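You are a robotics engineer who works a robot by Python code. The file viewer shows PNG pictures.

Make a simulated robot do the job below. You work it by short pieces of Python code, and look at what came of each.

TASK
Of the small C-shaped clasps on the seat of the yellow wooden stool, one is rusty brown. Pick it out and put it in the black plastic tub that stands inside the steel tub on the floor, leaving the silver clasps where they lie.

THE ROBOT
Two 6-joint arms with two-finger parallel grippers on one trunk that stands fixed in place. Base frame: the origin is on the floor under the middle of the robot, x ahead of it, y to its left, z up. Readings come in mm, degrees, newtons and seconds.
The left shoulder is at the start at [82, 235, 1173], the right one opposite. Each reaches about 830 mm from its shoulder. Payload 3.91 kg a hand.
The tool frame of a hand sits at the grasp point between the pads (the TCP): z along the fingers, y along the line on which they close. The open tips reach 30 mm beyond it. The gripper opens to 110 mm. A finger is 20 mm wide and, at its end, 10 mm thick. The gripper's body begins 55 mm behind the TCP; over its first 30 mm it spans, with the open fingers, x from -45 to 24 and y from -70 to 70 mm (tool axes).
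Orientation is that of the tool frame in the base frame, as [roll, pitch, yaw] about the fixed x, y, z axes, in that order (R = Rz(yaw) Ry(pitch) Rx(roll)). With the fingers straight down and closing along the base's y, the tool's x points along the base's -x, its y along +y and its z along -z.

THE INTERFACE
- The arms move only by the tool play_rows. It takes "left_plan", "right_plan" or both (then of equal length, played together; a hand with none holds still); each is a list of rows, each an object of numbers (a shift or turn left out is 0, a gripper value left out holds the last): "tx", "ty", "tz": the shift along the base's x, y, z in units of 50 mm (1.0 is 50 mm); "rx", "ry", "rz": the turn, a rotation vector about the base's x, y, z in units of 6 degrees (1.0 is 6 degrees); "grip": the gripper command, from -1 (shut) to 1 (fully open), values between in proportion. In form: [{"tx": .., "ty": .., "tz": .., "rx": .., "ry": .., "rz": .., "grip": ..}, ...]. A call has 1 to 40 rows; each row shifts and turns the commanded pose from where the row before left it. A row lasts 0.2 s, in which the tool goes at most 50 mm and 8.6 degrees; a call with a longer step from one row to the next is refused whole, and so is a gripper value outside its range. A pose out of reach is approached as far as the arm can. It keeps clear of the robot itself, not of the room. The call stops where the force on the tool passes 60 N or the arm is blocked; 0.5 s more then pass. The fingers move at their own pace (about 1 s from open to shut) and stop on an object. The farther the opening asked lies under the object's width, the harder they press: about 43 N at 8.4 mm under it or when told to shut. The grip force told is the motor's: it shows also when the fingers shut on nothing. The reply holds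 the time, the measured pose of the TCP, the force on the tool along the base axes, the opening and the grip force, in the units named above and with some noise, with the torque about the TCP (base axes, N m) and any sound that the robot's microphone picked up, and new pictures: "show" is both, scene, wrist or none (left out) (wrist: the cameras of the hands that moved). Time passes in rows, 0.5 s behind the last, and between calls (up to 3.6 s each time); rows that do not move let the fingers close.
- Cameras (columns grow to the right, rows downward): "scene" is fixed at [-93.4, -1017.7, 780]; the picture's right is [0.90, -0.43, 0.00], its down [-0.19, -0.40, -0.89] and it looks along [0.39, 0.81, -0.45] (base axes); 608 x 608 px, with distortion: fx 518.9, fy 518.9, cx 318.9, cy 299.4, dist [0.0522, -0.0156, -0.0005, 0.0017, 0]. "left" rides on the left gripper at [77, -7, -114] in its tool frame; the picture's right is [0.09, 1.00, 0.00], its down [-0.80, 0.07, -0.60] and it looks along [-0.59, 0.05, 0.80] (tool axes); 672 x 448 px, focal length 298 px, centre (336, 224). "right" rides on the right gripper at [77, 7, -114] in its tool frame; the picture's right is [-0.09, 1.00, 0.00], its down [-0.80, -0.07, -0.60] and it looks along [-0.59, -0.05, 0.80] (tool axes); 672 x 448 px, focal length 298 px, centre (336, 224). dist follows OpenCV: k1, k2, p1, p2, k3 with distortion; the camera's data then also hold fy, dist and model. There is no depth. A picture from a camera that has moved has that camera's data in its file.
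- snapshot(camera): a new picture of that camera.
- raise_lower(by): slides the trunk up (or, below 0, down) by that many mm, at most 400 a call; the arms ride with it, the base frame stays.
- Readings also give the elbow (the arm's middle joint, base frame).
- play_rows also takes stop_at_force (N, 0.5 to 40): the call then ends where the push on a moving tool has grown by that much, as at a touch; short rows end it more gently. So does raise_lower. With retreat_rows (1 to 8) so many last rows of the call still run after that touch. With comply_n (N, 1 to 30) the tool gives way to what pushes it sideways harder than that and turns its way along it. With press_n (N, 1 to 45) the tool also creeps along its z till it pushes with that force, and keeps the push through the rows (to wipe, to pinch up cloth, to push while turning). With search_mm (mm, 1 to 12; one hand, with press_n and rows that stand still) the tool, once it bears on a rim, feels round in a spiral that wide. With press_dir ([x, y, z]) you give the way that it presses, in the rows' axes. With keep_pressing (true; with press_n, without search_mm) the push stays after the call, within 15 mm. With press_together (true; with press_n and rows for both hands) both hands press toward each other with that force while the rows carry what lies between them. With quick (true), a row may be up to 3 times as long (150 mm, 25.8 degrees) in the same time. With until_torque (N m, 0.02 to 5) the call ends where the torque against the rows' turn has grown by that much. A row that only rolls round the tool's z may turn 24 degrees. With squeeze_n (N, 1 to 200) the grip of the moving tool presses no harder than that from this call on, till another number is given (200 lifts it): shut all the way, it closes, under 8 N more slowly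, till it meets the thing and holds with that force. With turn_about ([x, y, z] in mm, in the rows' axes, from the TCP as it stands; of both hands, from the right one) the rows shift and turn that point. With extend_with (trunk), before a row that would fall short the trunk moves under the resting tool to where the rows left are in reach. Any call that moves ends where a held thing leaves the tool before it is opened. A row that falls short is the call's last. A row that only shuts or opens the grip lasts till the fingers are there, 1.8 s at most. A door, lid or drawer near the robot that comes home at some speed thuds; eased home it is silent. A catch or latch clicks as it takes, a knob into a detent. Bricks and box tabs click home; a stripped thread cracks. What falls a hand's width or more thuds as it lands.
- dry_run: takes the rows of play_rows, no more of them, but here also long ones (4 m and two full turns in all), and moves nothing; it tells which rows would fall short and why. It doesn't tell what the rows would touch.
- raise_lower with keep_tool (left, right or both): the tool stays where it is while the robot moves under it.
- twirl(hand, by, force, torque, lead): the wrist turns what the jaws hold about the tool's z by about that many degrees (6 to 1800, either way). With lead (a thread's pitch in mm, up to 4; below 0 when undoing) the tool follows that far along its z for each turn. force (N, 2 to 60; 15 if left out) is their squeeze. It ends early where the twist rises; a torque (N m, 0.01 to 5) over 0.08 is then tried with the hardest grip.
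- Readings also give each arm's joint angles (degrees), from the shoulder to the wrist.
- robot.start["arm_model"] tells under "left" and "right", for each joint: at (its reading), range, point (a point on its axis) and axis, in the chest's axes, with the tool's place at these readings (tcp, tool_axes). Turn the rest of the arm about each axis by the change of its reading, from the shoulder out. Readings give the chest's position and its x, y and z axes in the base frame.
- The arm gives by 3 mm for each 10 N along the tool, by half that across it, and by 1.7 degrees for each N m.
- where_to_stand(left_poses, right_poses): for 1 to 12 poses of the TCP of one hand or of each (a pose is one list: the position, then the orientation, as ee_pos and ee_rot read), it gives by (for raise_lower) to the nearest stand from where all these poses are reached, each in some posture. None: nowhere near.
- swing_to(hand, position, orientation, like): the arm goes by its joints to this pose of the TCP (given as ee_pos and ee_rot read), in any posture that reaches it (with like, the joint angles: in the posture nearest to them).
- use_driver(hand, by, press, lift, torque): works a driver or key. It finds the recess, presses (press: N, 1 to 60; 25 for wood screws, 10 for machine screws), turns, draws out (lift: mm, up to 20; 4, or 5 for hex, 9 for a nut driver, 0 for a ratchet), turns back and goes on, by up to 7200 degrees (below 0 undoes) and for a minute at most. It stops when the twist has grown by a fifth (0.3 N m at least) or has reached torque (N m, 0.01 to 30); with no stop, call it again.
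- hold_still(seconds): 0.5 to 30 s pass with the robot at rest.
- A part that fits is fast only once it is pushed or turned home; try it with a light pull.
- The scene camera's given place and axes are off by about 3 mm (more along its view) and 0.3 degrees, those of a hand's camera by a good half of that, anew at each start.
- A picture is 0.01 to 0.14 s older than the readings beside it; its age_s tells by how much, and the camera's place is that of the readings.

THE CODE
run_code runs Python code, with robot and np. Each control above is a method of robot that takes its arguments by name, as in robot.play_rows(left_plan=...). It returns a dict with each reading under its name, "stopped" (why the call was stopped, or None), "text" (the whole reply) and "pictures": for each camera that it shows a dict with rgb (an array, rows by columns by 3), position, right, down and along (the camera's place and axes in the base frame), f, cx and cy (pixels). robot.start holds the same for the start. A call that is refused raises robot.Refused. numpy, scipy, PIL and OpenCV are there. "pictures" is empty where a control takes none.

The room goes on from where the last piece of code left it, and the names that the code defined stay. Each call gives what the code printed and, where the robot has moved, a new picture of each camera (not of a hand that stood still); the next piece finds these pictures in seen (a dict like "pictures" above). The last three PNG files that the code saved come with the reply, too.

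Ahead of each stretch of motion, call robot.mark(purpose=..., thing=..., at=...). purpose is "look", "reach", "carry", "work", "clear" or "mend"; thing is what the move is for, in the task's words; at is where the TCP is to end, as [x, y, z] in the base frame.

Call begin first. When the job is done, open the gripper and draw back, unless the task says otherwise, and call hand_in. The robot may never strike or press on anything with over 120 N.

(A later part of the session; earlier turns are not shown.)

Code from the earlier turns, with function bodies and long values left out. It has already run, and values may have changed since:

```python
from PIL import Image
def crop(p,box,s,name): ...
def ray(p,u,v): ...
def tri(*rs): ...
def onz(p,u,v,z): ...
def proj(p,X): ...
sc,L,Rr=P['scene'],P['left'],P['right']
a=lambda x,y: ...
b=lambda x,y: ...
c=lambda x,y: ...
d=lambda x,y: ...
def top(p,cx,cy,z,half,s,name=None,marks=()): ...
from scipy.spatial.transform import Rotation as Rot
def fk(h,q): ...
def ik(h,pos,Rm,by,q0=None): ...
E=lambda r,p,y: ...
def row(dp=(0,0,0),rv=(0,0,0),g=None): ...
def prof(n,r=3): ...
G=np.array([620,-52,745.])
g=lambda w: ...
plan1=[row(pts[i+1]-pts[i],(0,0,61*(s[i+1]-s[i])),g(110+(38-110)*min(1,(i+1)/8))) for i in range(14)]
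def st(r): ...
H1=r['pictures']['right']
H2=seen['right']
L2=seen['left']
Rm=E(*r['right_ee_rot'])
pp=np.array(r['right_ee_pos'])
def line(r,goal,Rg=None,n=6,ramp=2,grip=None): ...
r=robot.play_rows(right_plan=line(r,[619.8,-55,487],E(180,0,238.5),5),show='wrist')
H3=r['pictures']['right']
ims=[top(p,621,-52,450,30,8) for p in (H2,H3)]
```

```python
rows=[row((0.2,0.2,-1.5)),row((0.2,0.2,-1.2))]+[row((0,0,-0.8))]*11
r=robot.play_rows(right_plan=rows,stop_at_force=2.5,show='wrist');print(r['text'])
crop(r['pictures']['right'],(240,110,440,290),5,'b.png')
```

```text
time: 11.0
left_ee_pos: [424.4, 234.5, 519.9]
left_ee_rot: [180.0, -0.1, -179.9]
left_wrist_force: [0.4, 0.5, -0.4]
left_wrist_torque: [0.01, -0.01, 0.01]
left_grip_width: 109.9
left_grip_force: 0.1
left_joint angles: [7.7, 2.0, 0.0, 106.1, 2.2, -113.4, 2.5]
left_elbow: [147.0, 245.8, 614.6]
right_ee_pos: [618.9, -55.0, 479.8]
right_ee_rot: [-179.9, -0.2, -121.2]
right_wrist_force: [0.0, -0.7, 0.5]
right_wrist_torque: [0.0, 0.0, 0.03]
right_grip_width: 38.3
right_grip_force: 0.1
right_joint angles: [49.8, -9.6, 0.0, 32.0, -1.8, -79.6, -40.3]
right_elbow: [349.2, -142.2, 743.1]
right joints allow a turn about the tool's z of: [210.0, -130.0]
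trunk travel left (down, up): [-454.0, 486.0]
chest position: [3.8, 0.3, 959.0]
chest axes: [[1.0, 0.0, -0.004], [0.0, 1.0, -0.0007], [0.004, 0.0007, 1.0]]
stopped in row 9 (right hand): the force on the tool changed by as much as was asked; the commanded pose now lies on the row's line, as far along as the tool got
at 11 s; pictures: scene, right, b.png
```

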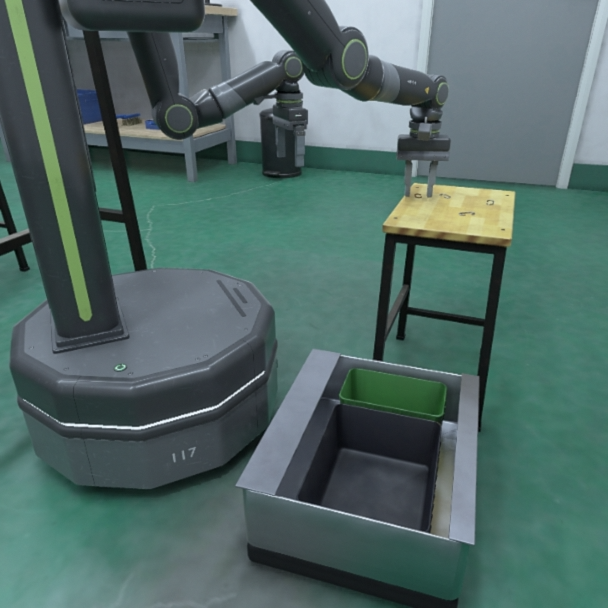

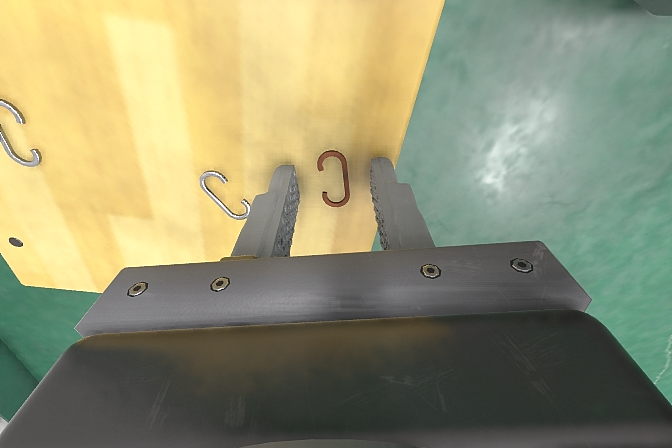

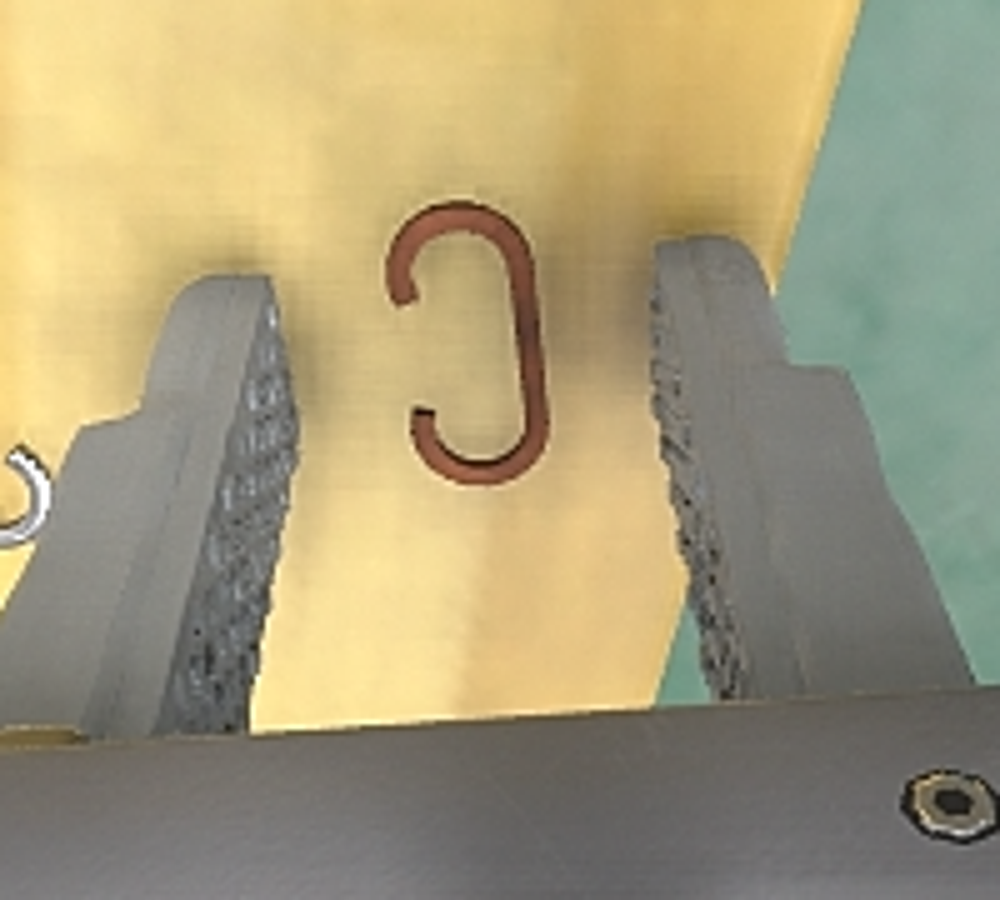

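```python
r=robot.play_rows(right_plan=[row(g=-1)],squeeze_n=12,show='wrist');st(r)
crop(r['pictures']['right'],(240,110,440,290),5,'b.png')
```

```text
{'stopped': None, 'right_ee_pos': [621.0, -53.5, 479.7], 'right_ee_rot': [-179.9, -0.4, -121.3], 'right_wrist_force': [-0.3, 1.0, 1.4], 'right_grip_width': 13.6, 'right_grip_force': 9.3, 'right_joint angles': [50.1, -9.6, 0.0, 31.3, -1.8, -79.4, -40.2], 'chest position': [3.8, 0.4, 959.0]}
at 13 s; pictures: scene, right, b.png
```

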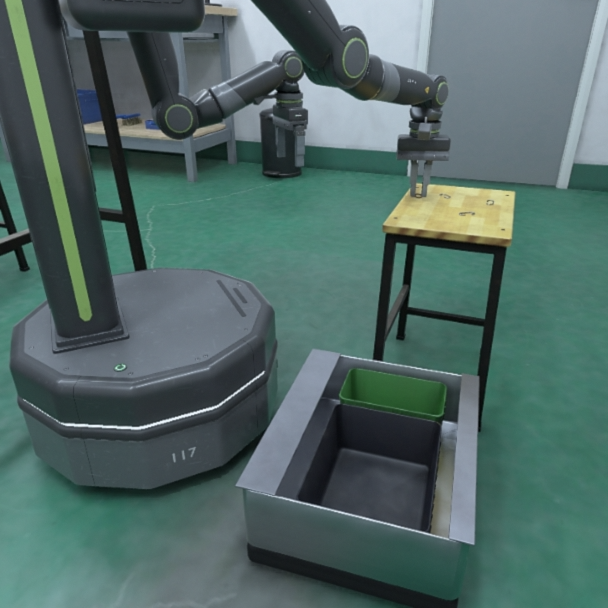

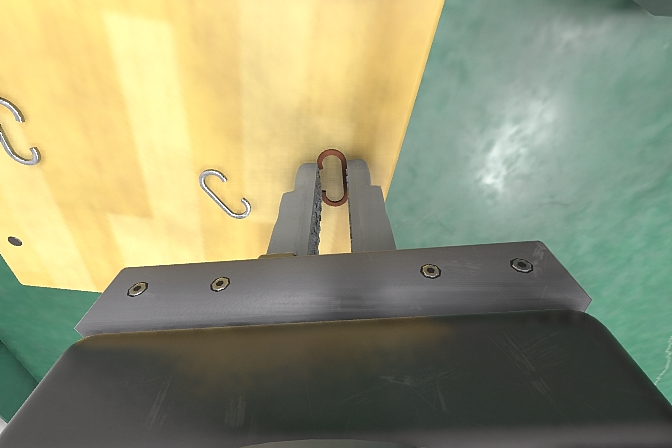

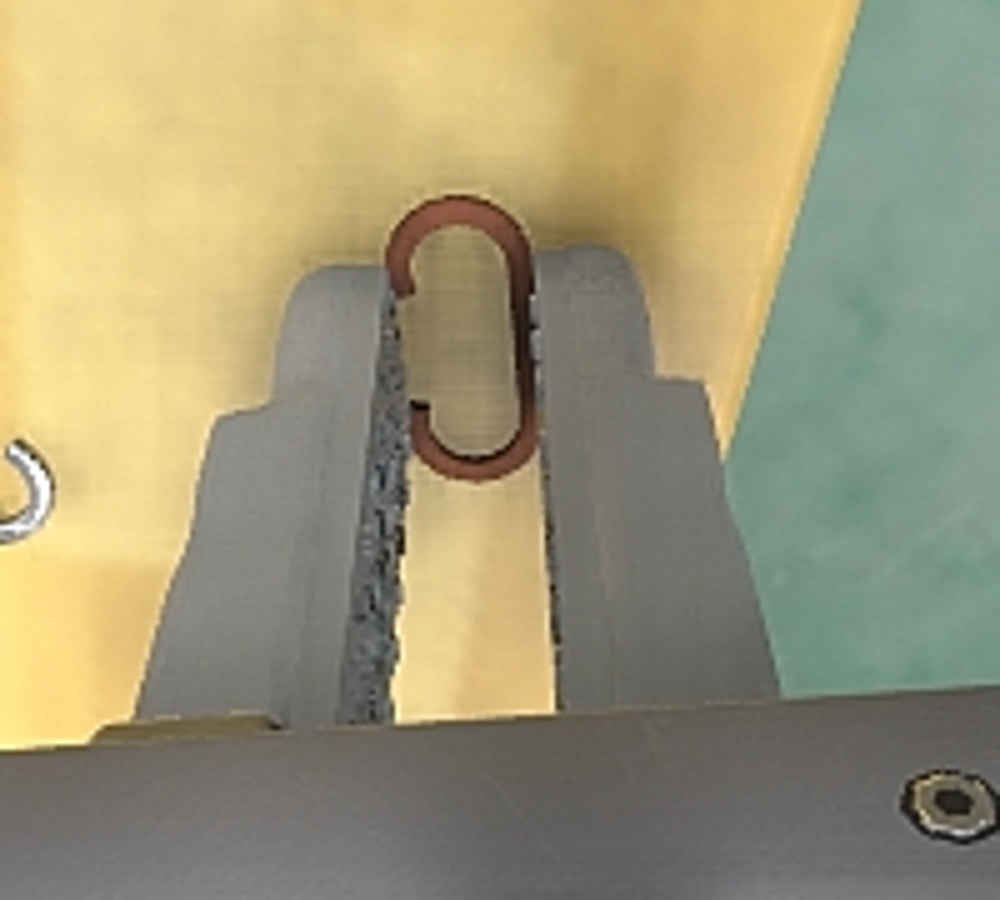

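```python
from scipy.interpolate import PchipInterpolator
pc=np.array(r['right_ee_pos'])
W=np.array([pc,pc+[0,0,12],pc+[-10,-11,32],[560,-125,520],[480,-222,516],[420,-295,505],[350,-380,465],[295,-446,390],[273,-472,290]])
dd=np.r_[0,np.cumsum(np.linalg.norm(np.diff(W,axis=0),axis=1))]
f=PchipInterpolator(dd/dd[-1],W);s=prof(23,5);pts=f(s)
q=r['right_joint angles']
for t,p in zip(s,pts):
    q,e=ik('right',p,E(180,0,238.7-10*t),-214,q);print(p.round(),q,e)
plan2=[row(pts[i+1]-pts[i],(0,0,-10*(s[i+1]-s[i]))) for i in range(len(s)-1)]
print(robot.dry_run(right_plan=plan2)['text'])
```

```text
[621. -54. 480.] [ 51.5  -9.4   0.   28.2  -1.  -77.5 -40.2] 0.0
[621. -54. 486.] [ 50.7  -9.5   0.   30.9  -1.3 -79.5 -40.2] 0.0
[620. -55. 498.] [ 49.1  -9.6   0.   36.2  -1.8 -83.4 -40.3] 0.0
[611. -65. 512.] [ 45.1  -9.5   0.   46.2  -2.9 -89.6 -41.5] 0.0
[597. -81. 516.] [ 40.6  -9.1   0.   55.   -3.7 -94.2 -43. ] 0.0
[ 575. -107.  519.] [ 35.1  -8.    0.   65.1  -4.2 -99.  -45.3] 0.0
[ 551. -136.  520.] [  29.5   -6.3    0.    74.5   -3.9 -103.   -47.6] 0.0
[ 527. -165.  519.] [  24.7   -4.1    0.    82.    -2.6 -105.9  -49.3] 0.0
[ 503. -194.  518.] [  20.3   -1.3    0.    88.3   -0.4 -108.   -50.4] 0.0
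[ 479. -223.  516.] [  16.2    2.1    0.    93.7    2.7 -109.4  -50.8] 0.0
[ 455. -252.  513.] [  12.2    6.1    0.    98.1    6.7 -109.9  -50.5] 0.0
[ 432. -281.  508.] [   8.1   10.6    0.   101.5   11.3 -109.2  -49.7] 0.0
[ 409. -309.  501.] [   4.1   15.3    0.   103.7   16.1 -107.2  -48.6] 0.0
[ 385. -337.  490.] [-1.000e-01  2.010e+01  0.000e+00  1.045e+02  2.070e+01 -1.035e+02
 -4.780e+01] 0.0
[ 363. -364.  475.] [ -4.1  24.4   0.  103.9  24.7 -98.6 -47.6] 0.0
[ 343. -389.  458.] [ -7.7  27.9   0.  102.   27.8 -93.2 -48.1] 0.0
[ 322. -414.  436.] [-10.8  30.4   0.   98.4  30.1 -86.8 -49.6] 0.0
[ 304. -435.  410.] [-12.9  31.6   0.   93.2  31.6 -80.3 -52.1] 0.0
[ 292. -450.  380.] [-13.3  31.2   0.   86.9  32.  -74.5 -55.1] 0.0
[ 283. -460.  353.] [-12.7  30.3   0.   80.3  32.1 -69.4 -58.1] 0.0
[ 278. -466.  329.] [-11.4  29.2   0.   74.   32.1 -65.1 -60.7] 0.0
[ 275. -470.  310.] [-10.1  28.2   0.   68.5  32.2 -61.7 -62.9] 0.0
[ 274. -471.  297.] [ -8.9  27.5   0.   64.5  32.3 -59.2 -64.4] 0.0
[ 273. -472.  290.] [ -8.2  27.1   0.   62.4  32.3 -57.9 -65.3] 0.0
every row is in reach
at 13 s; pictures: scene
```

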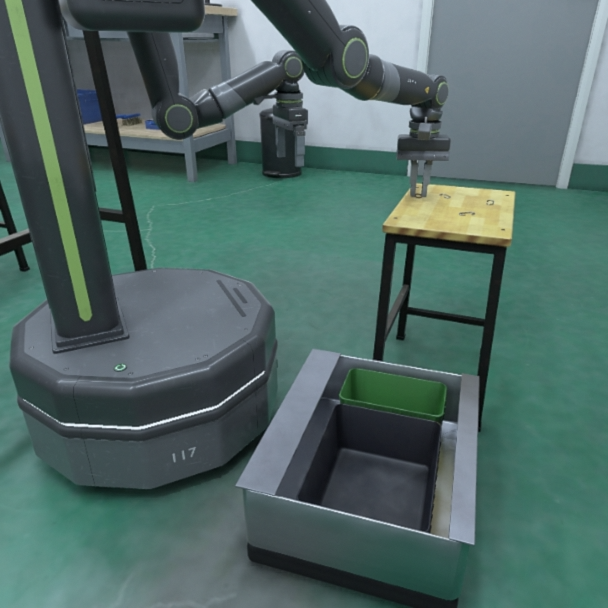

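```python
robot.mark(purpose='carry',thing='rusty brown clasp',at=[273,-472,290])
r=robot.play_rows(right_plan=plan2);print(r['text'])
```

```text
time: 18.9
left_ee_pos: [424.5, 233.4, 520.1]
left_ee_rot: [179.9, -0.1, -179.9]
left_wrist_force: [0.6, -0.4, -0.1]
left_wrist_torque: [0.01, 0.0, 0.0]
left_grip_width: 109.9
left_grip_force: 0.1
left_joint angles: [7.8, 2.0, 0.0, 105.8, 2.3, -113.3, 2.5]
left_elbow: [145.7, 242.1, 616.4]
right_ee_pos: [272.4, -472.2, 289.6]
right_ee_rot: [180.0, -0.1, -131.2]
right_wrist_force: [-0.3, 0.1, -0.4]
right_wrist_torque: [0.0, 0.03, -0.02]
right_grip_width: 13.6
right_grip_force: 8.5
right_joint angles: [-8.8, 27.3, 0.0, 63.4, 32.1, -58.3, -64.9]
right_elbow: [46.1, -396.6, 648.8]
right joints allow a turn about the tool's z of: [230.0, -100.0]
trunk travel left (down, up): [-454.0, 486.0]
chest position: [1.7, -1.1, 959.7]
chest axes: [[1.0, 0.0, -0.0023], [0.0, 1.0, 0.001], [0.0023, -0.001, 1.0]]
at 19 s; pictures: scene, right
```

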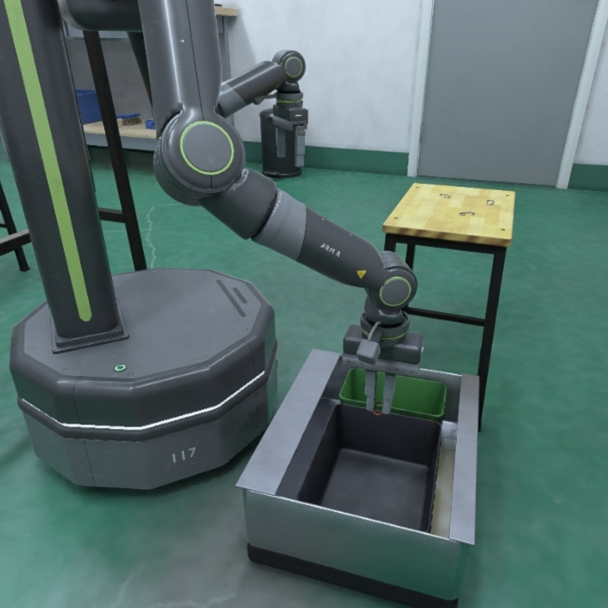

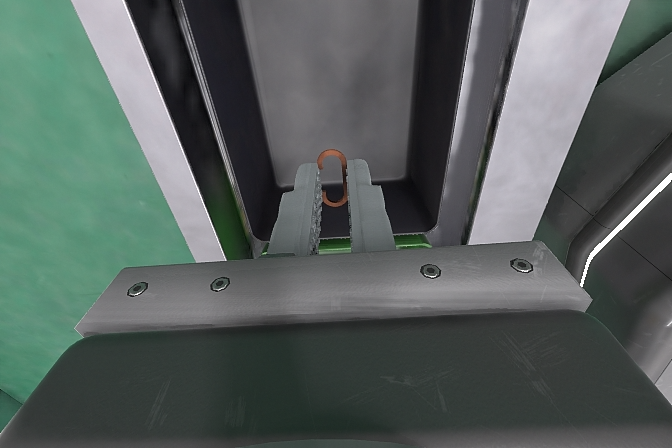

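```python
H4=seen['right']
print(tri(ray(sc,*d(425,413)),ray(Rr,*c(527,126)),ray(H4,407,178)),tri(ray(sc,*d(727,478)),ray(Rr,*c(405,308)),ray(H4,277,186)))
Rm=E(*r['right_ee_rot']);pp=np.array(r['right_ee_pos'])
for uv in [(436,226),(474,10),(254,236),(185,10)]:
    print((Rm.T@(onz(H4,*uv,162)-pp)).round())
print(proj(H4,[273,-472,69]))
```

```text
(array([ 281.9, -340.5,   70.5]), [np.float64(1.1), np.float64(0.8), np.float64(1.8)]) (array([ 404.6, -449.4,   67.6]), [np.float64(1.3), np.float64(2.0), np.float64(2.4)])
[-111.   91.  127.]
[ 67.  97. 128.]
[-108.  -96.  127.]
[ 84. -94. 128.]
[336.48373814  96.73099654]
at 19 s; pictures: none, as the robot has not moved
```

```python
robot.mark(purpose='carry',thing='rusty brown clasp',at=[273,-472,99])
r=robot.raise_lower(by=-178);st(r)
if r['stopped'] is None:
    r=robot.play_rows(right_plan=[row((0,0,-3))]*2+[row((0,0,-1.3))]*14,stop_at_force=2.5);st(r)
```

```text
{'stopped': None, 'right_ee_pos': [272.1, -473.5, 113.2], 'right_ee_rot': [180.0, -0.1, -131.2], 'right_wrist_force': [-0.1, 0.1, -0.5], 'right_grip_width': 13.6, 'right_grip_force': 9.3, 'right_joint angles': [-8.7, 27.4, 0.0, 63.3, 32.2, -58.3, -65.0], 'chest position': [1.4, -0.3, 780.8]}
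{'stopped': None, 'right_ee_pos': [272.1, -473.1, 87.7], 'right_ee_rot': [-179.9, -0.1, -131.2], 'right_wrist_force': [-0.8, 0.0, -0.2], 'right_grip_width': 13.6, 'right_grip_force': 9.3, 'right_joint angles': [-5.6, 25.8, 0.0, 55.0, 32.4, -53.6, -68.2], 'chest position': [1.4, -0.3, 780.7]}
at 25 s; pictures: scene, right, left
```

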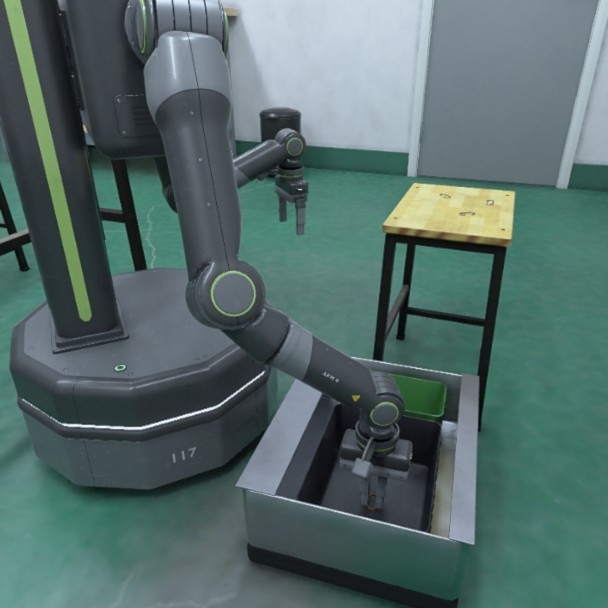

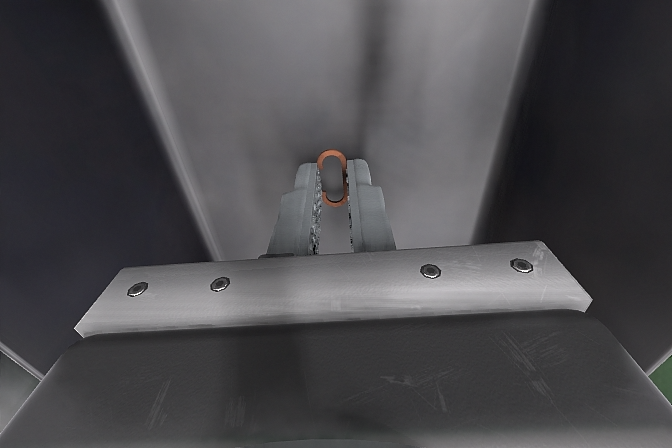

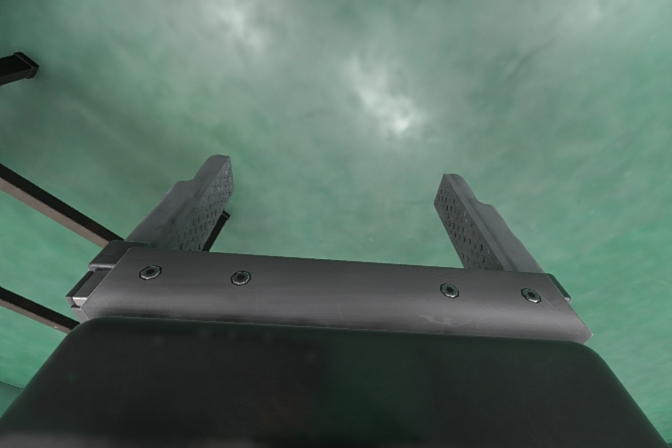

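```python
H5=seen['right'];Rm=E(*r['right_ee_rot']);pp=np.array(r['right_ee_pos'])
for z in(70,60,50,40):
    print(z,[(Rm.T@(onz(H,*uv,z)-pp))[:2].round().tolist() for H,uv in[(H4,(260,100)),(H4,(414,100)),(H5,(162,130)),(H5,(506,130))]])
crop(seen['scene'],(290,390,470,550),5,'a.png')
crop(H5,(240,90,440,290),4,'b.png')
```

```text
70 [[2.0, -82.0], [-12.0, 82.0], [37.0, -77.0], [23.0, 78.0]]
60 [[0.0, -84.0], [-14.0, 84.0], [34.0, -83.0], [19.0, 84.0]]
50 [[-2.0, -87.0], [-17.0, 87.0], [31.0, -89.0], [15.0, 89.0]]
40 [[-4.0, -89.0], [-20.0, 89.0], [28.0, -95.0], [11.0, 95.0]]
at 25 s; pictures: a.png, b.png
```

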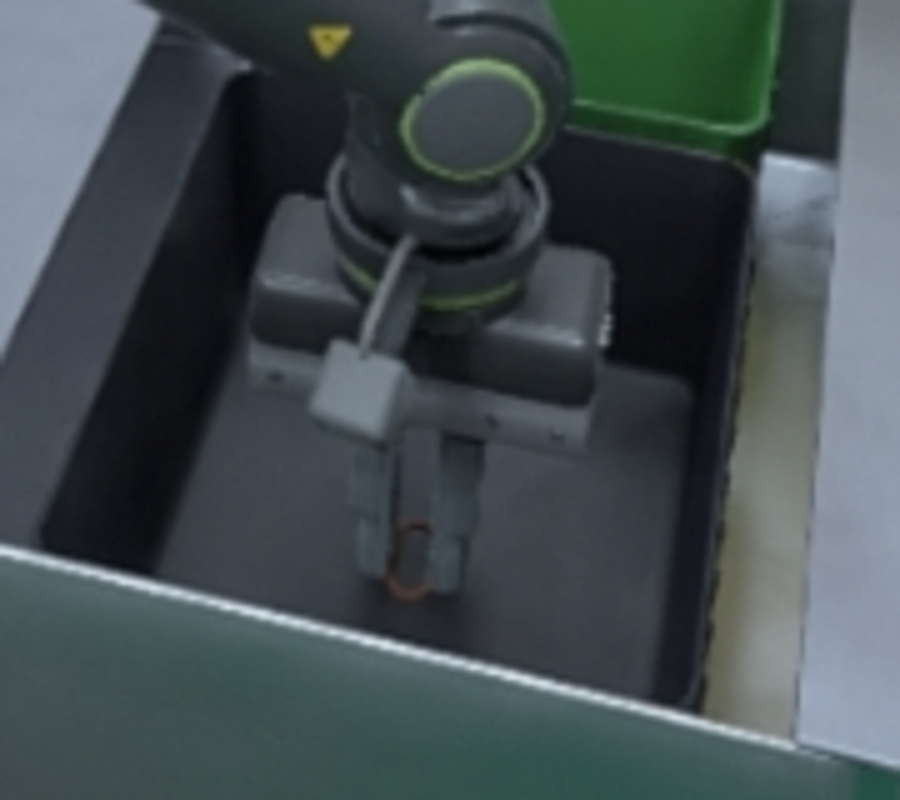

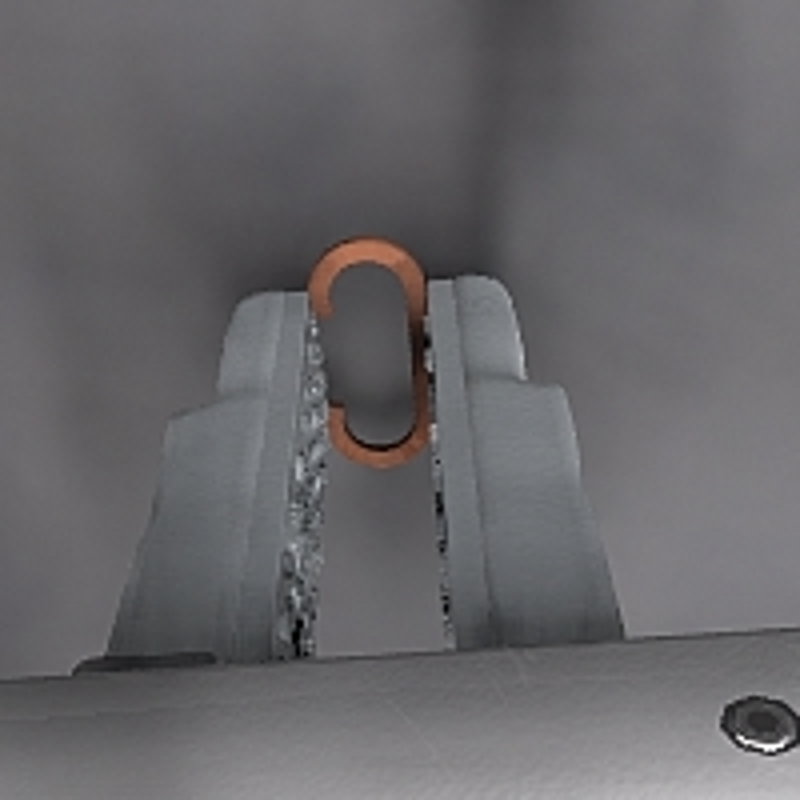

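```python
robot.mark(purpose='carry',thing='rusty brown clasp',at=[272,-473,82])
r=robot.play_rows(right_plan=[row((0,0,-1.2))]*11,stop_at_force=2.5);st(r)
```

```text
{'stopped': "stopped in row 7 (right hand): the force on the tool changed by as much as was asked; the commanded pose now lies on the row's line, as far along as the tool got", 'right_ee_pos': [271.9, -471.9, 82.5], 'right_ee_rot': [180.0, -0.1, -131.2], 'right_wrist_force': [0.5, -0.3, 0.0], 'right_grip_width': 13.6, 'right_grip_force': 9.4, 'right_joint angles': [-4.9, 25.5, 0.0, 52.9, 32.6, -52.4, -69.1], 'chest position': [1.4, -0.3, 780.7]}
at 27 s; pictures: scene, right
```

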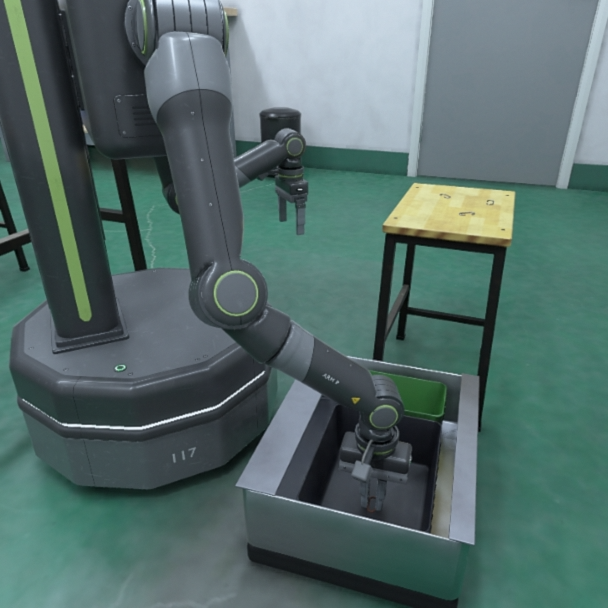

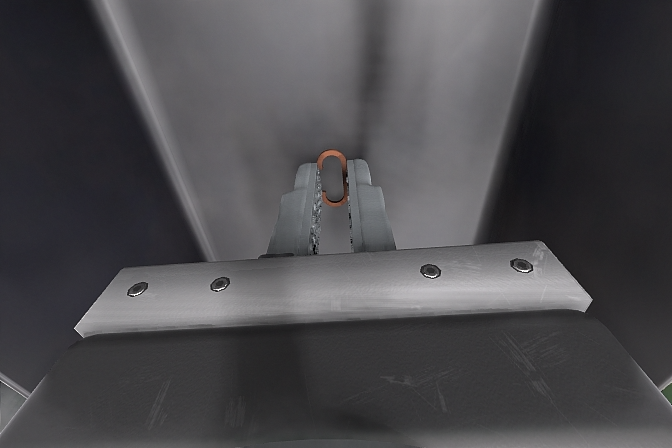

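```python
robot.mark(purpose='clear',thing='rusty brown clasp',at=[272,-472,330])
up=line(r,[272,-472,330],None,9,3)
for k in up[5:]:k['grip']=1.0
r=robot.play_rows(right_plan=[row(g=g(42))]+up,show='both');print(r['text'])
F=r['pictures']
A=np.hstack([sc['rgb'][170:608,225:525],F['scene']['rgb'][170:608,225:525]])
Image.fromarray(A).resize((1200,876),Image.BICUBIC).save('a.png')
crop(F['scene'],(370,170,530,260),6,'b.png')
```

```text
time: 30.3
left_ee_pos: [424.4, 234.0, 343.5]
left_ee_rot: [179.9, -0.1, -179.9]
left_wrist_force: [-0.3, 0.6, 0.7]
left_wrist_torque: [0.03, -0.04, 0.01]
left_grip_width: 109.9
left_grip_force: 0.0
left_joint angles: [7.9, 2.1, 0.0, 105.8, 2.3, -113.4, 2.6]
left_elbow: [148.0, 243.2, 435.5]
right_ee_pos: [271.6, -472.6, 330.4]
right_ee_rot: [-179.8, -0.3, -131.5]
right_wrist_force: [0.4, 1.0, -0.2]
right_wrist_torque: [-0.02, 0.0, -0.03]
right_grip_width: 109.4
right_grip_force: 0.1
right_joint angles: [-22.1, 51.9, 0.0, 110.0, 48.4, -81.4, -38.1]
right_elbow: [-14.4, -508.1, 578.8]
right joints allow a turn about the tool's z of: [210.0, -130.0]
trunk travel left (down, up): [-276.0, 664.0]
chest position: [1.2, -0.6, 780.7]
chest axes: [[1.0, 0.0, -0.0021], [0.0, 1.0, 0.0014], [0.0021, -0.0014, 1.0]]
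at 30 s; pictures: scene, right, a.png, b.png
```

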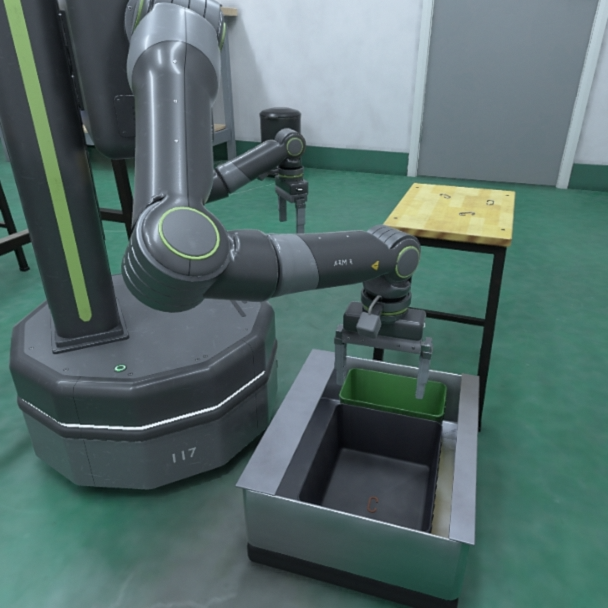

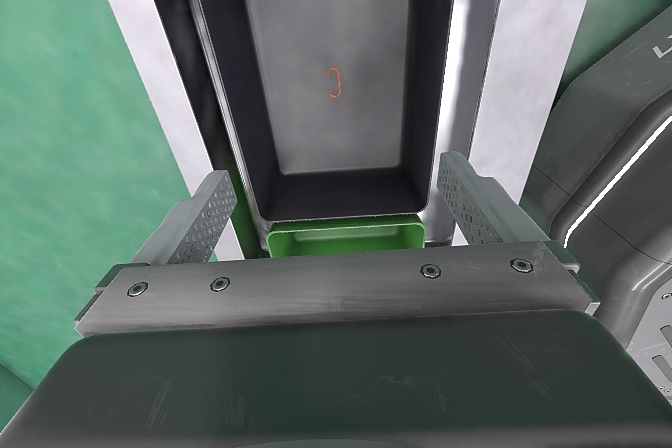

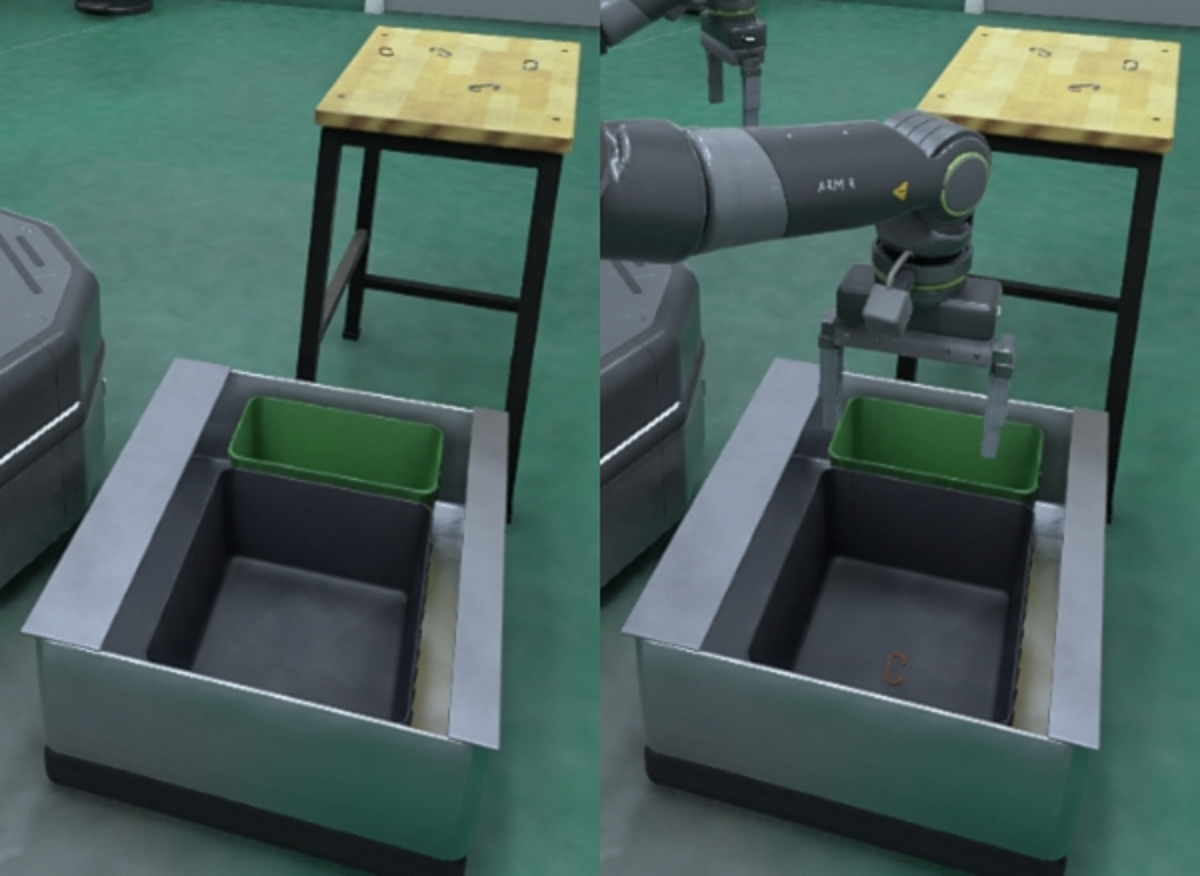

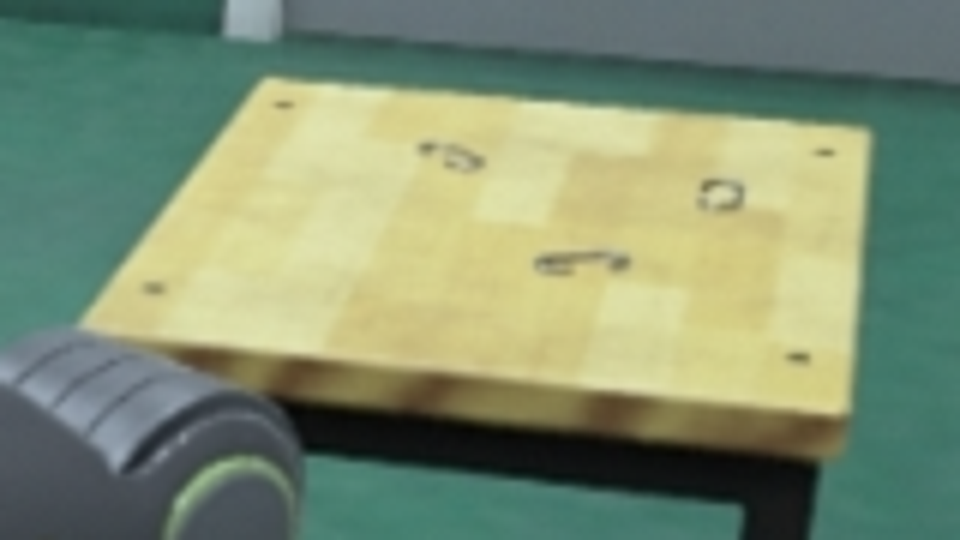

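Request:
hand_in()

```text
Handed in.
```

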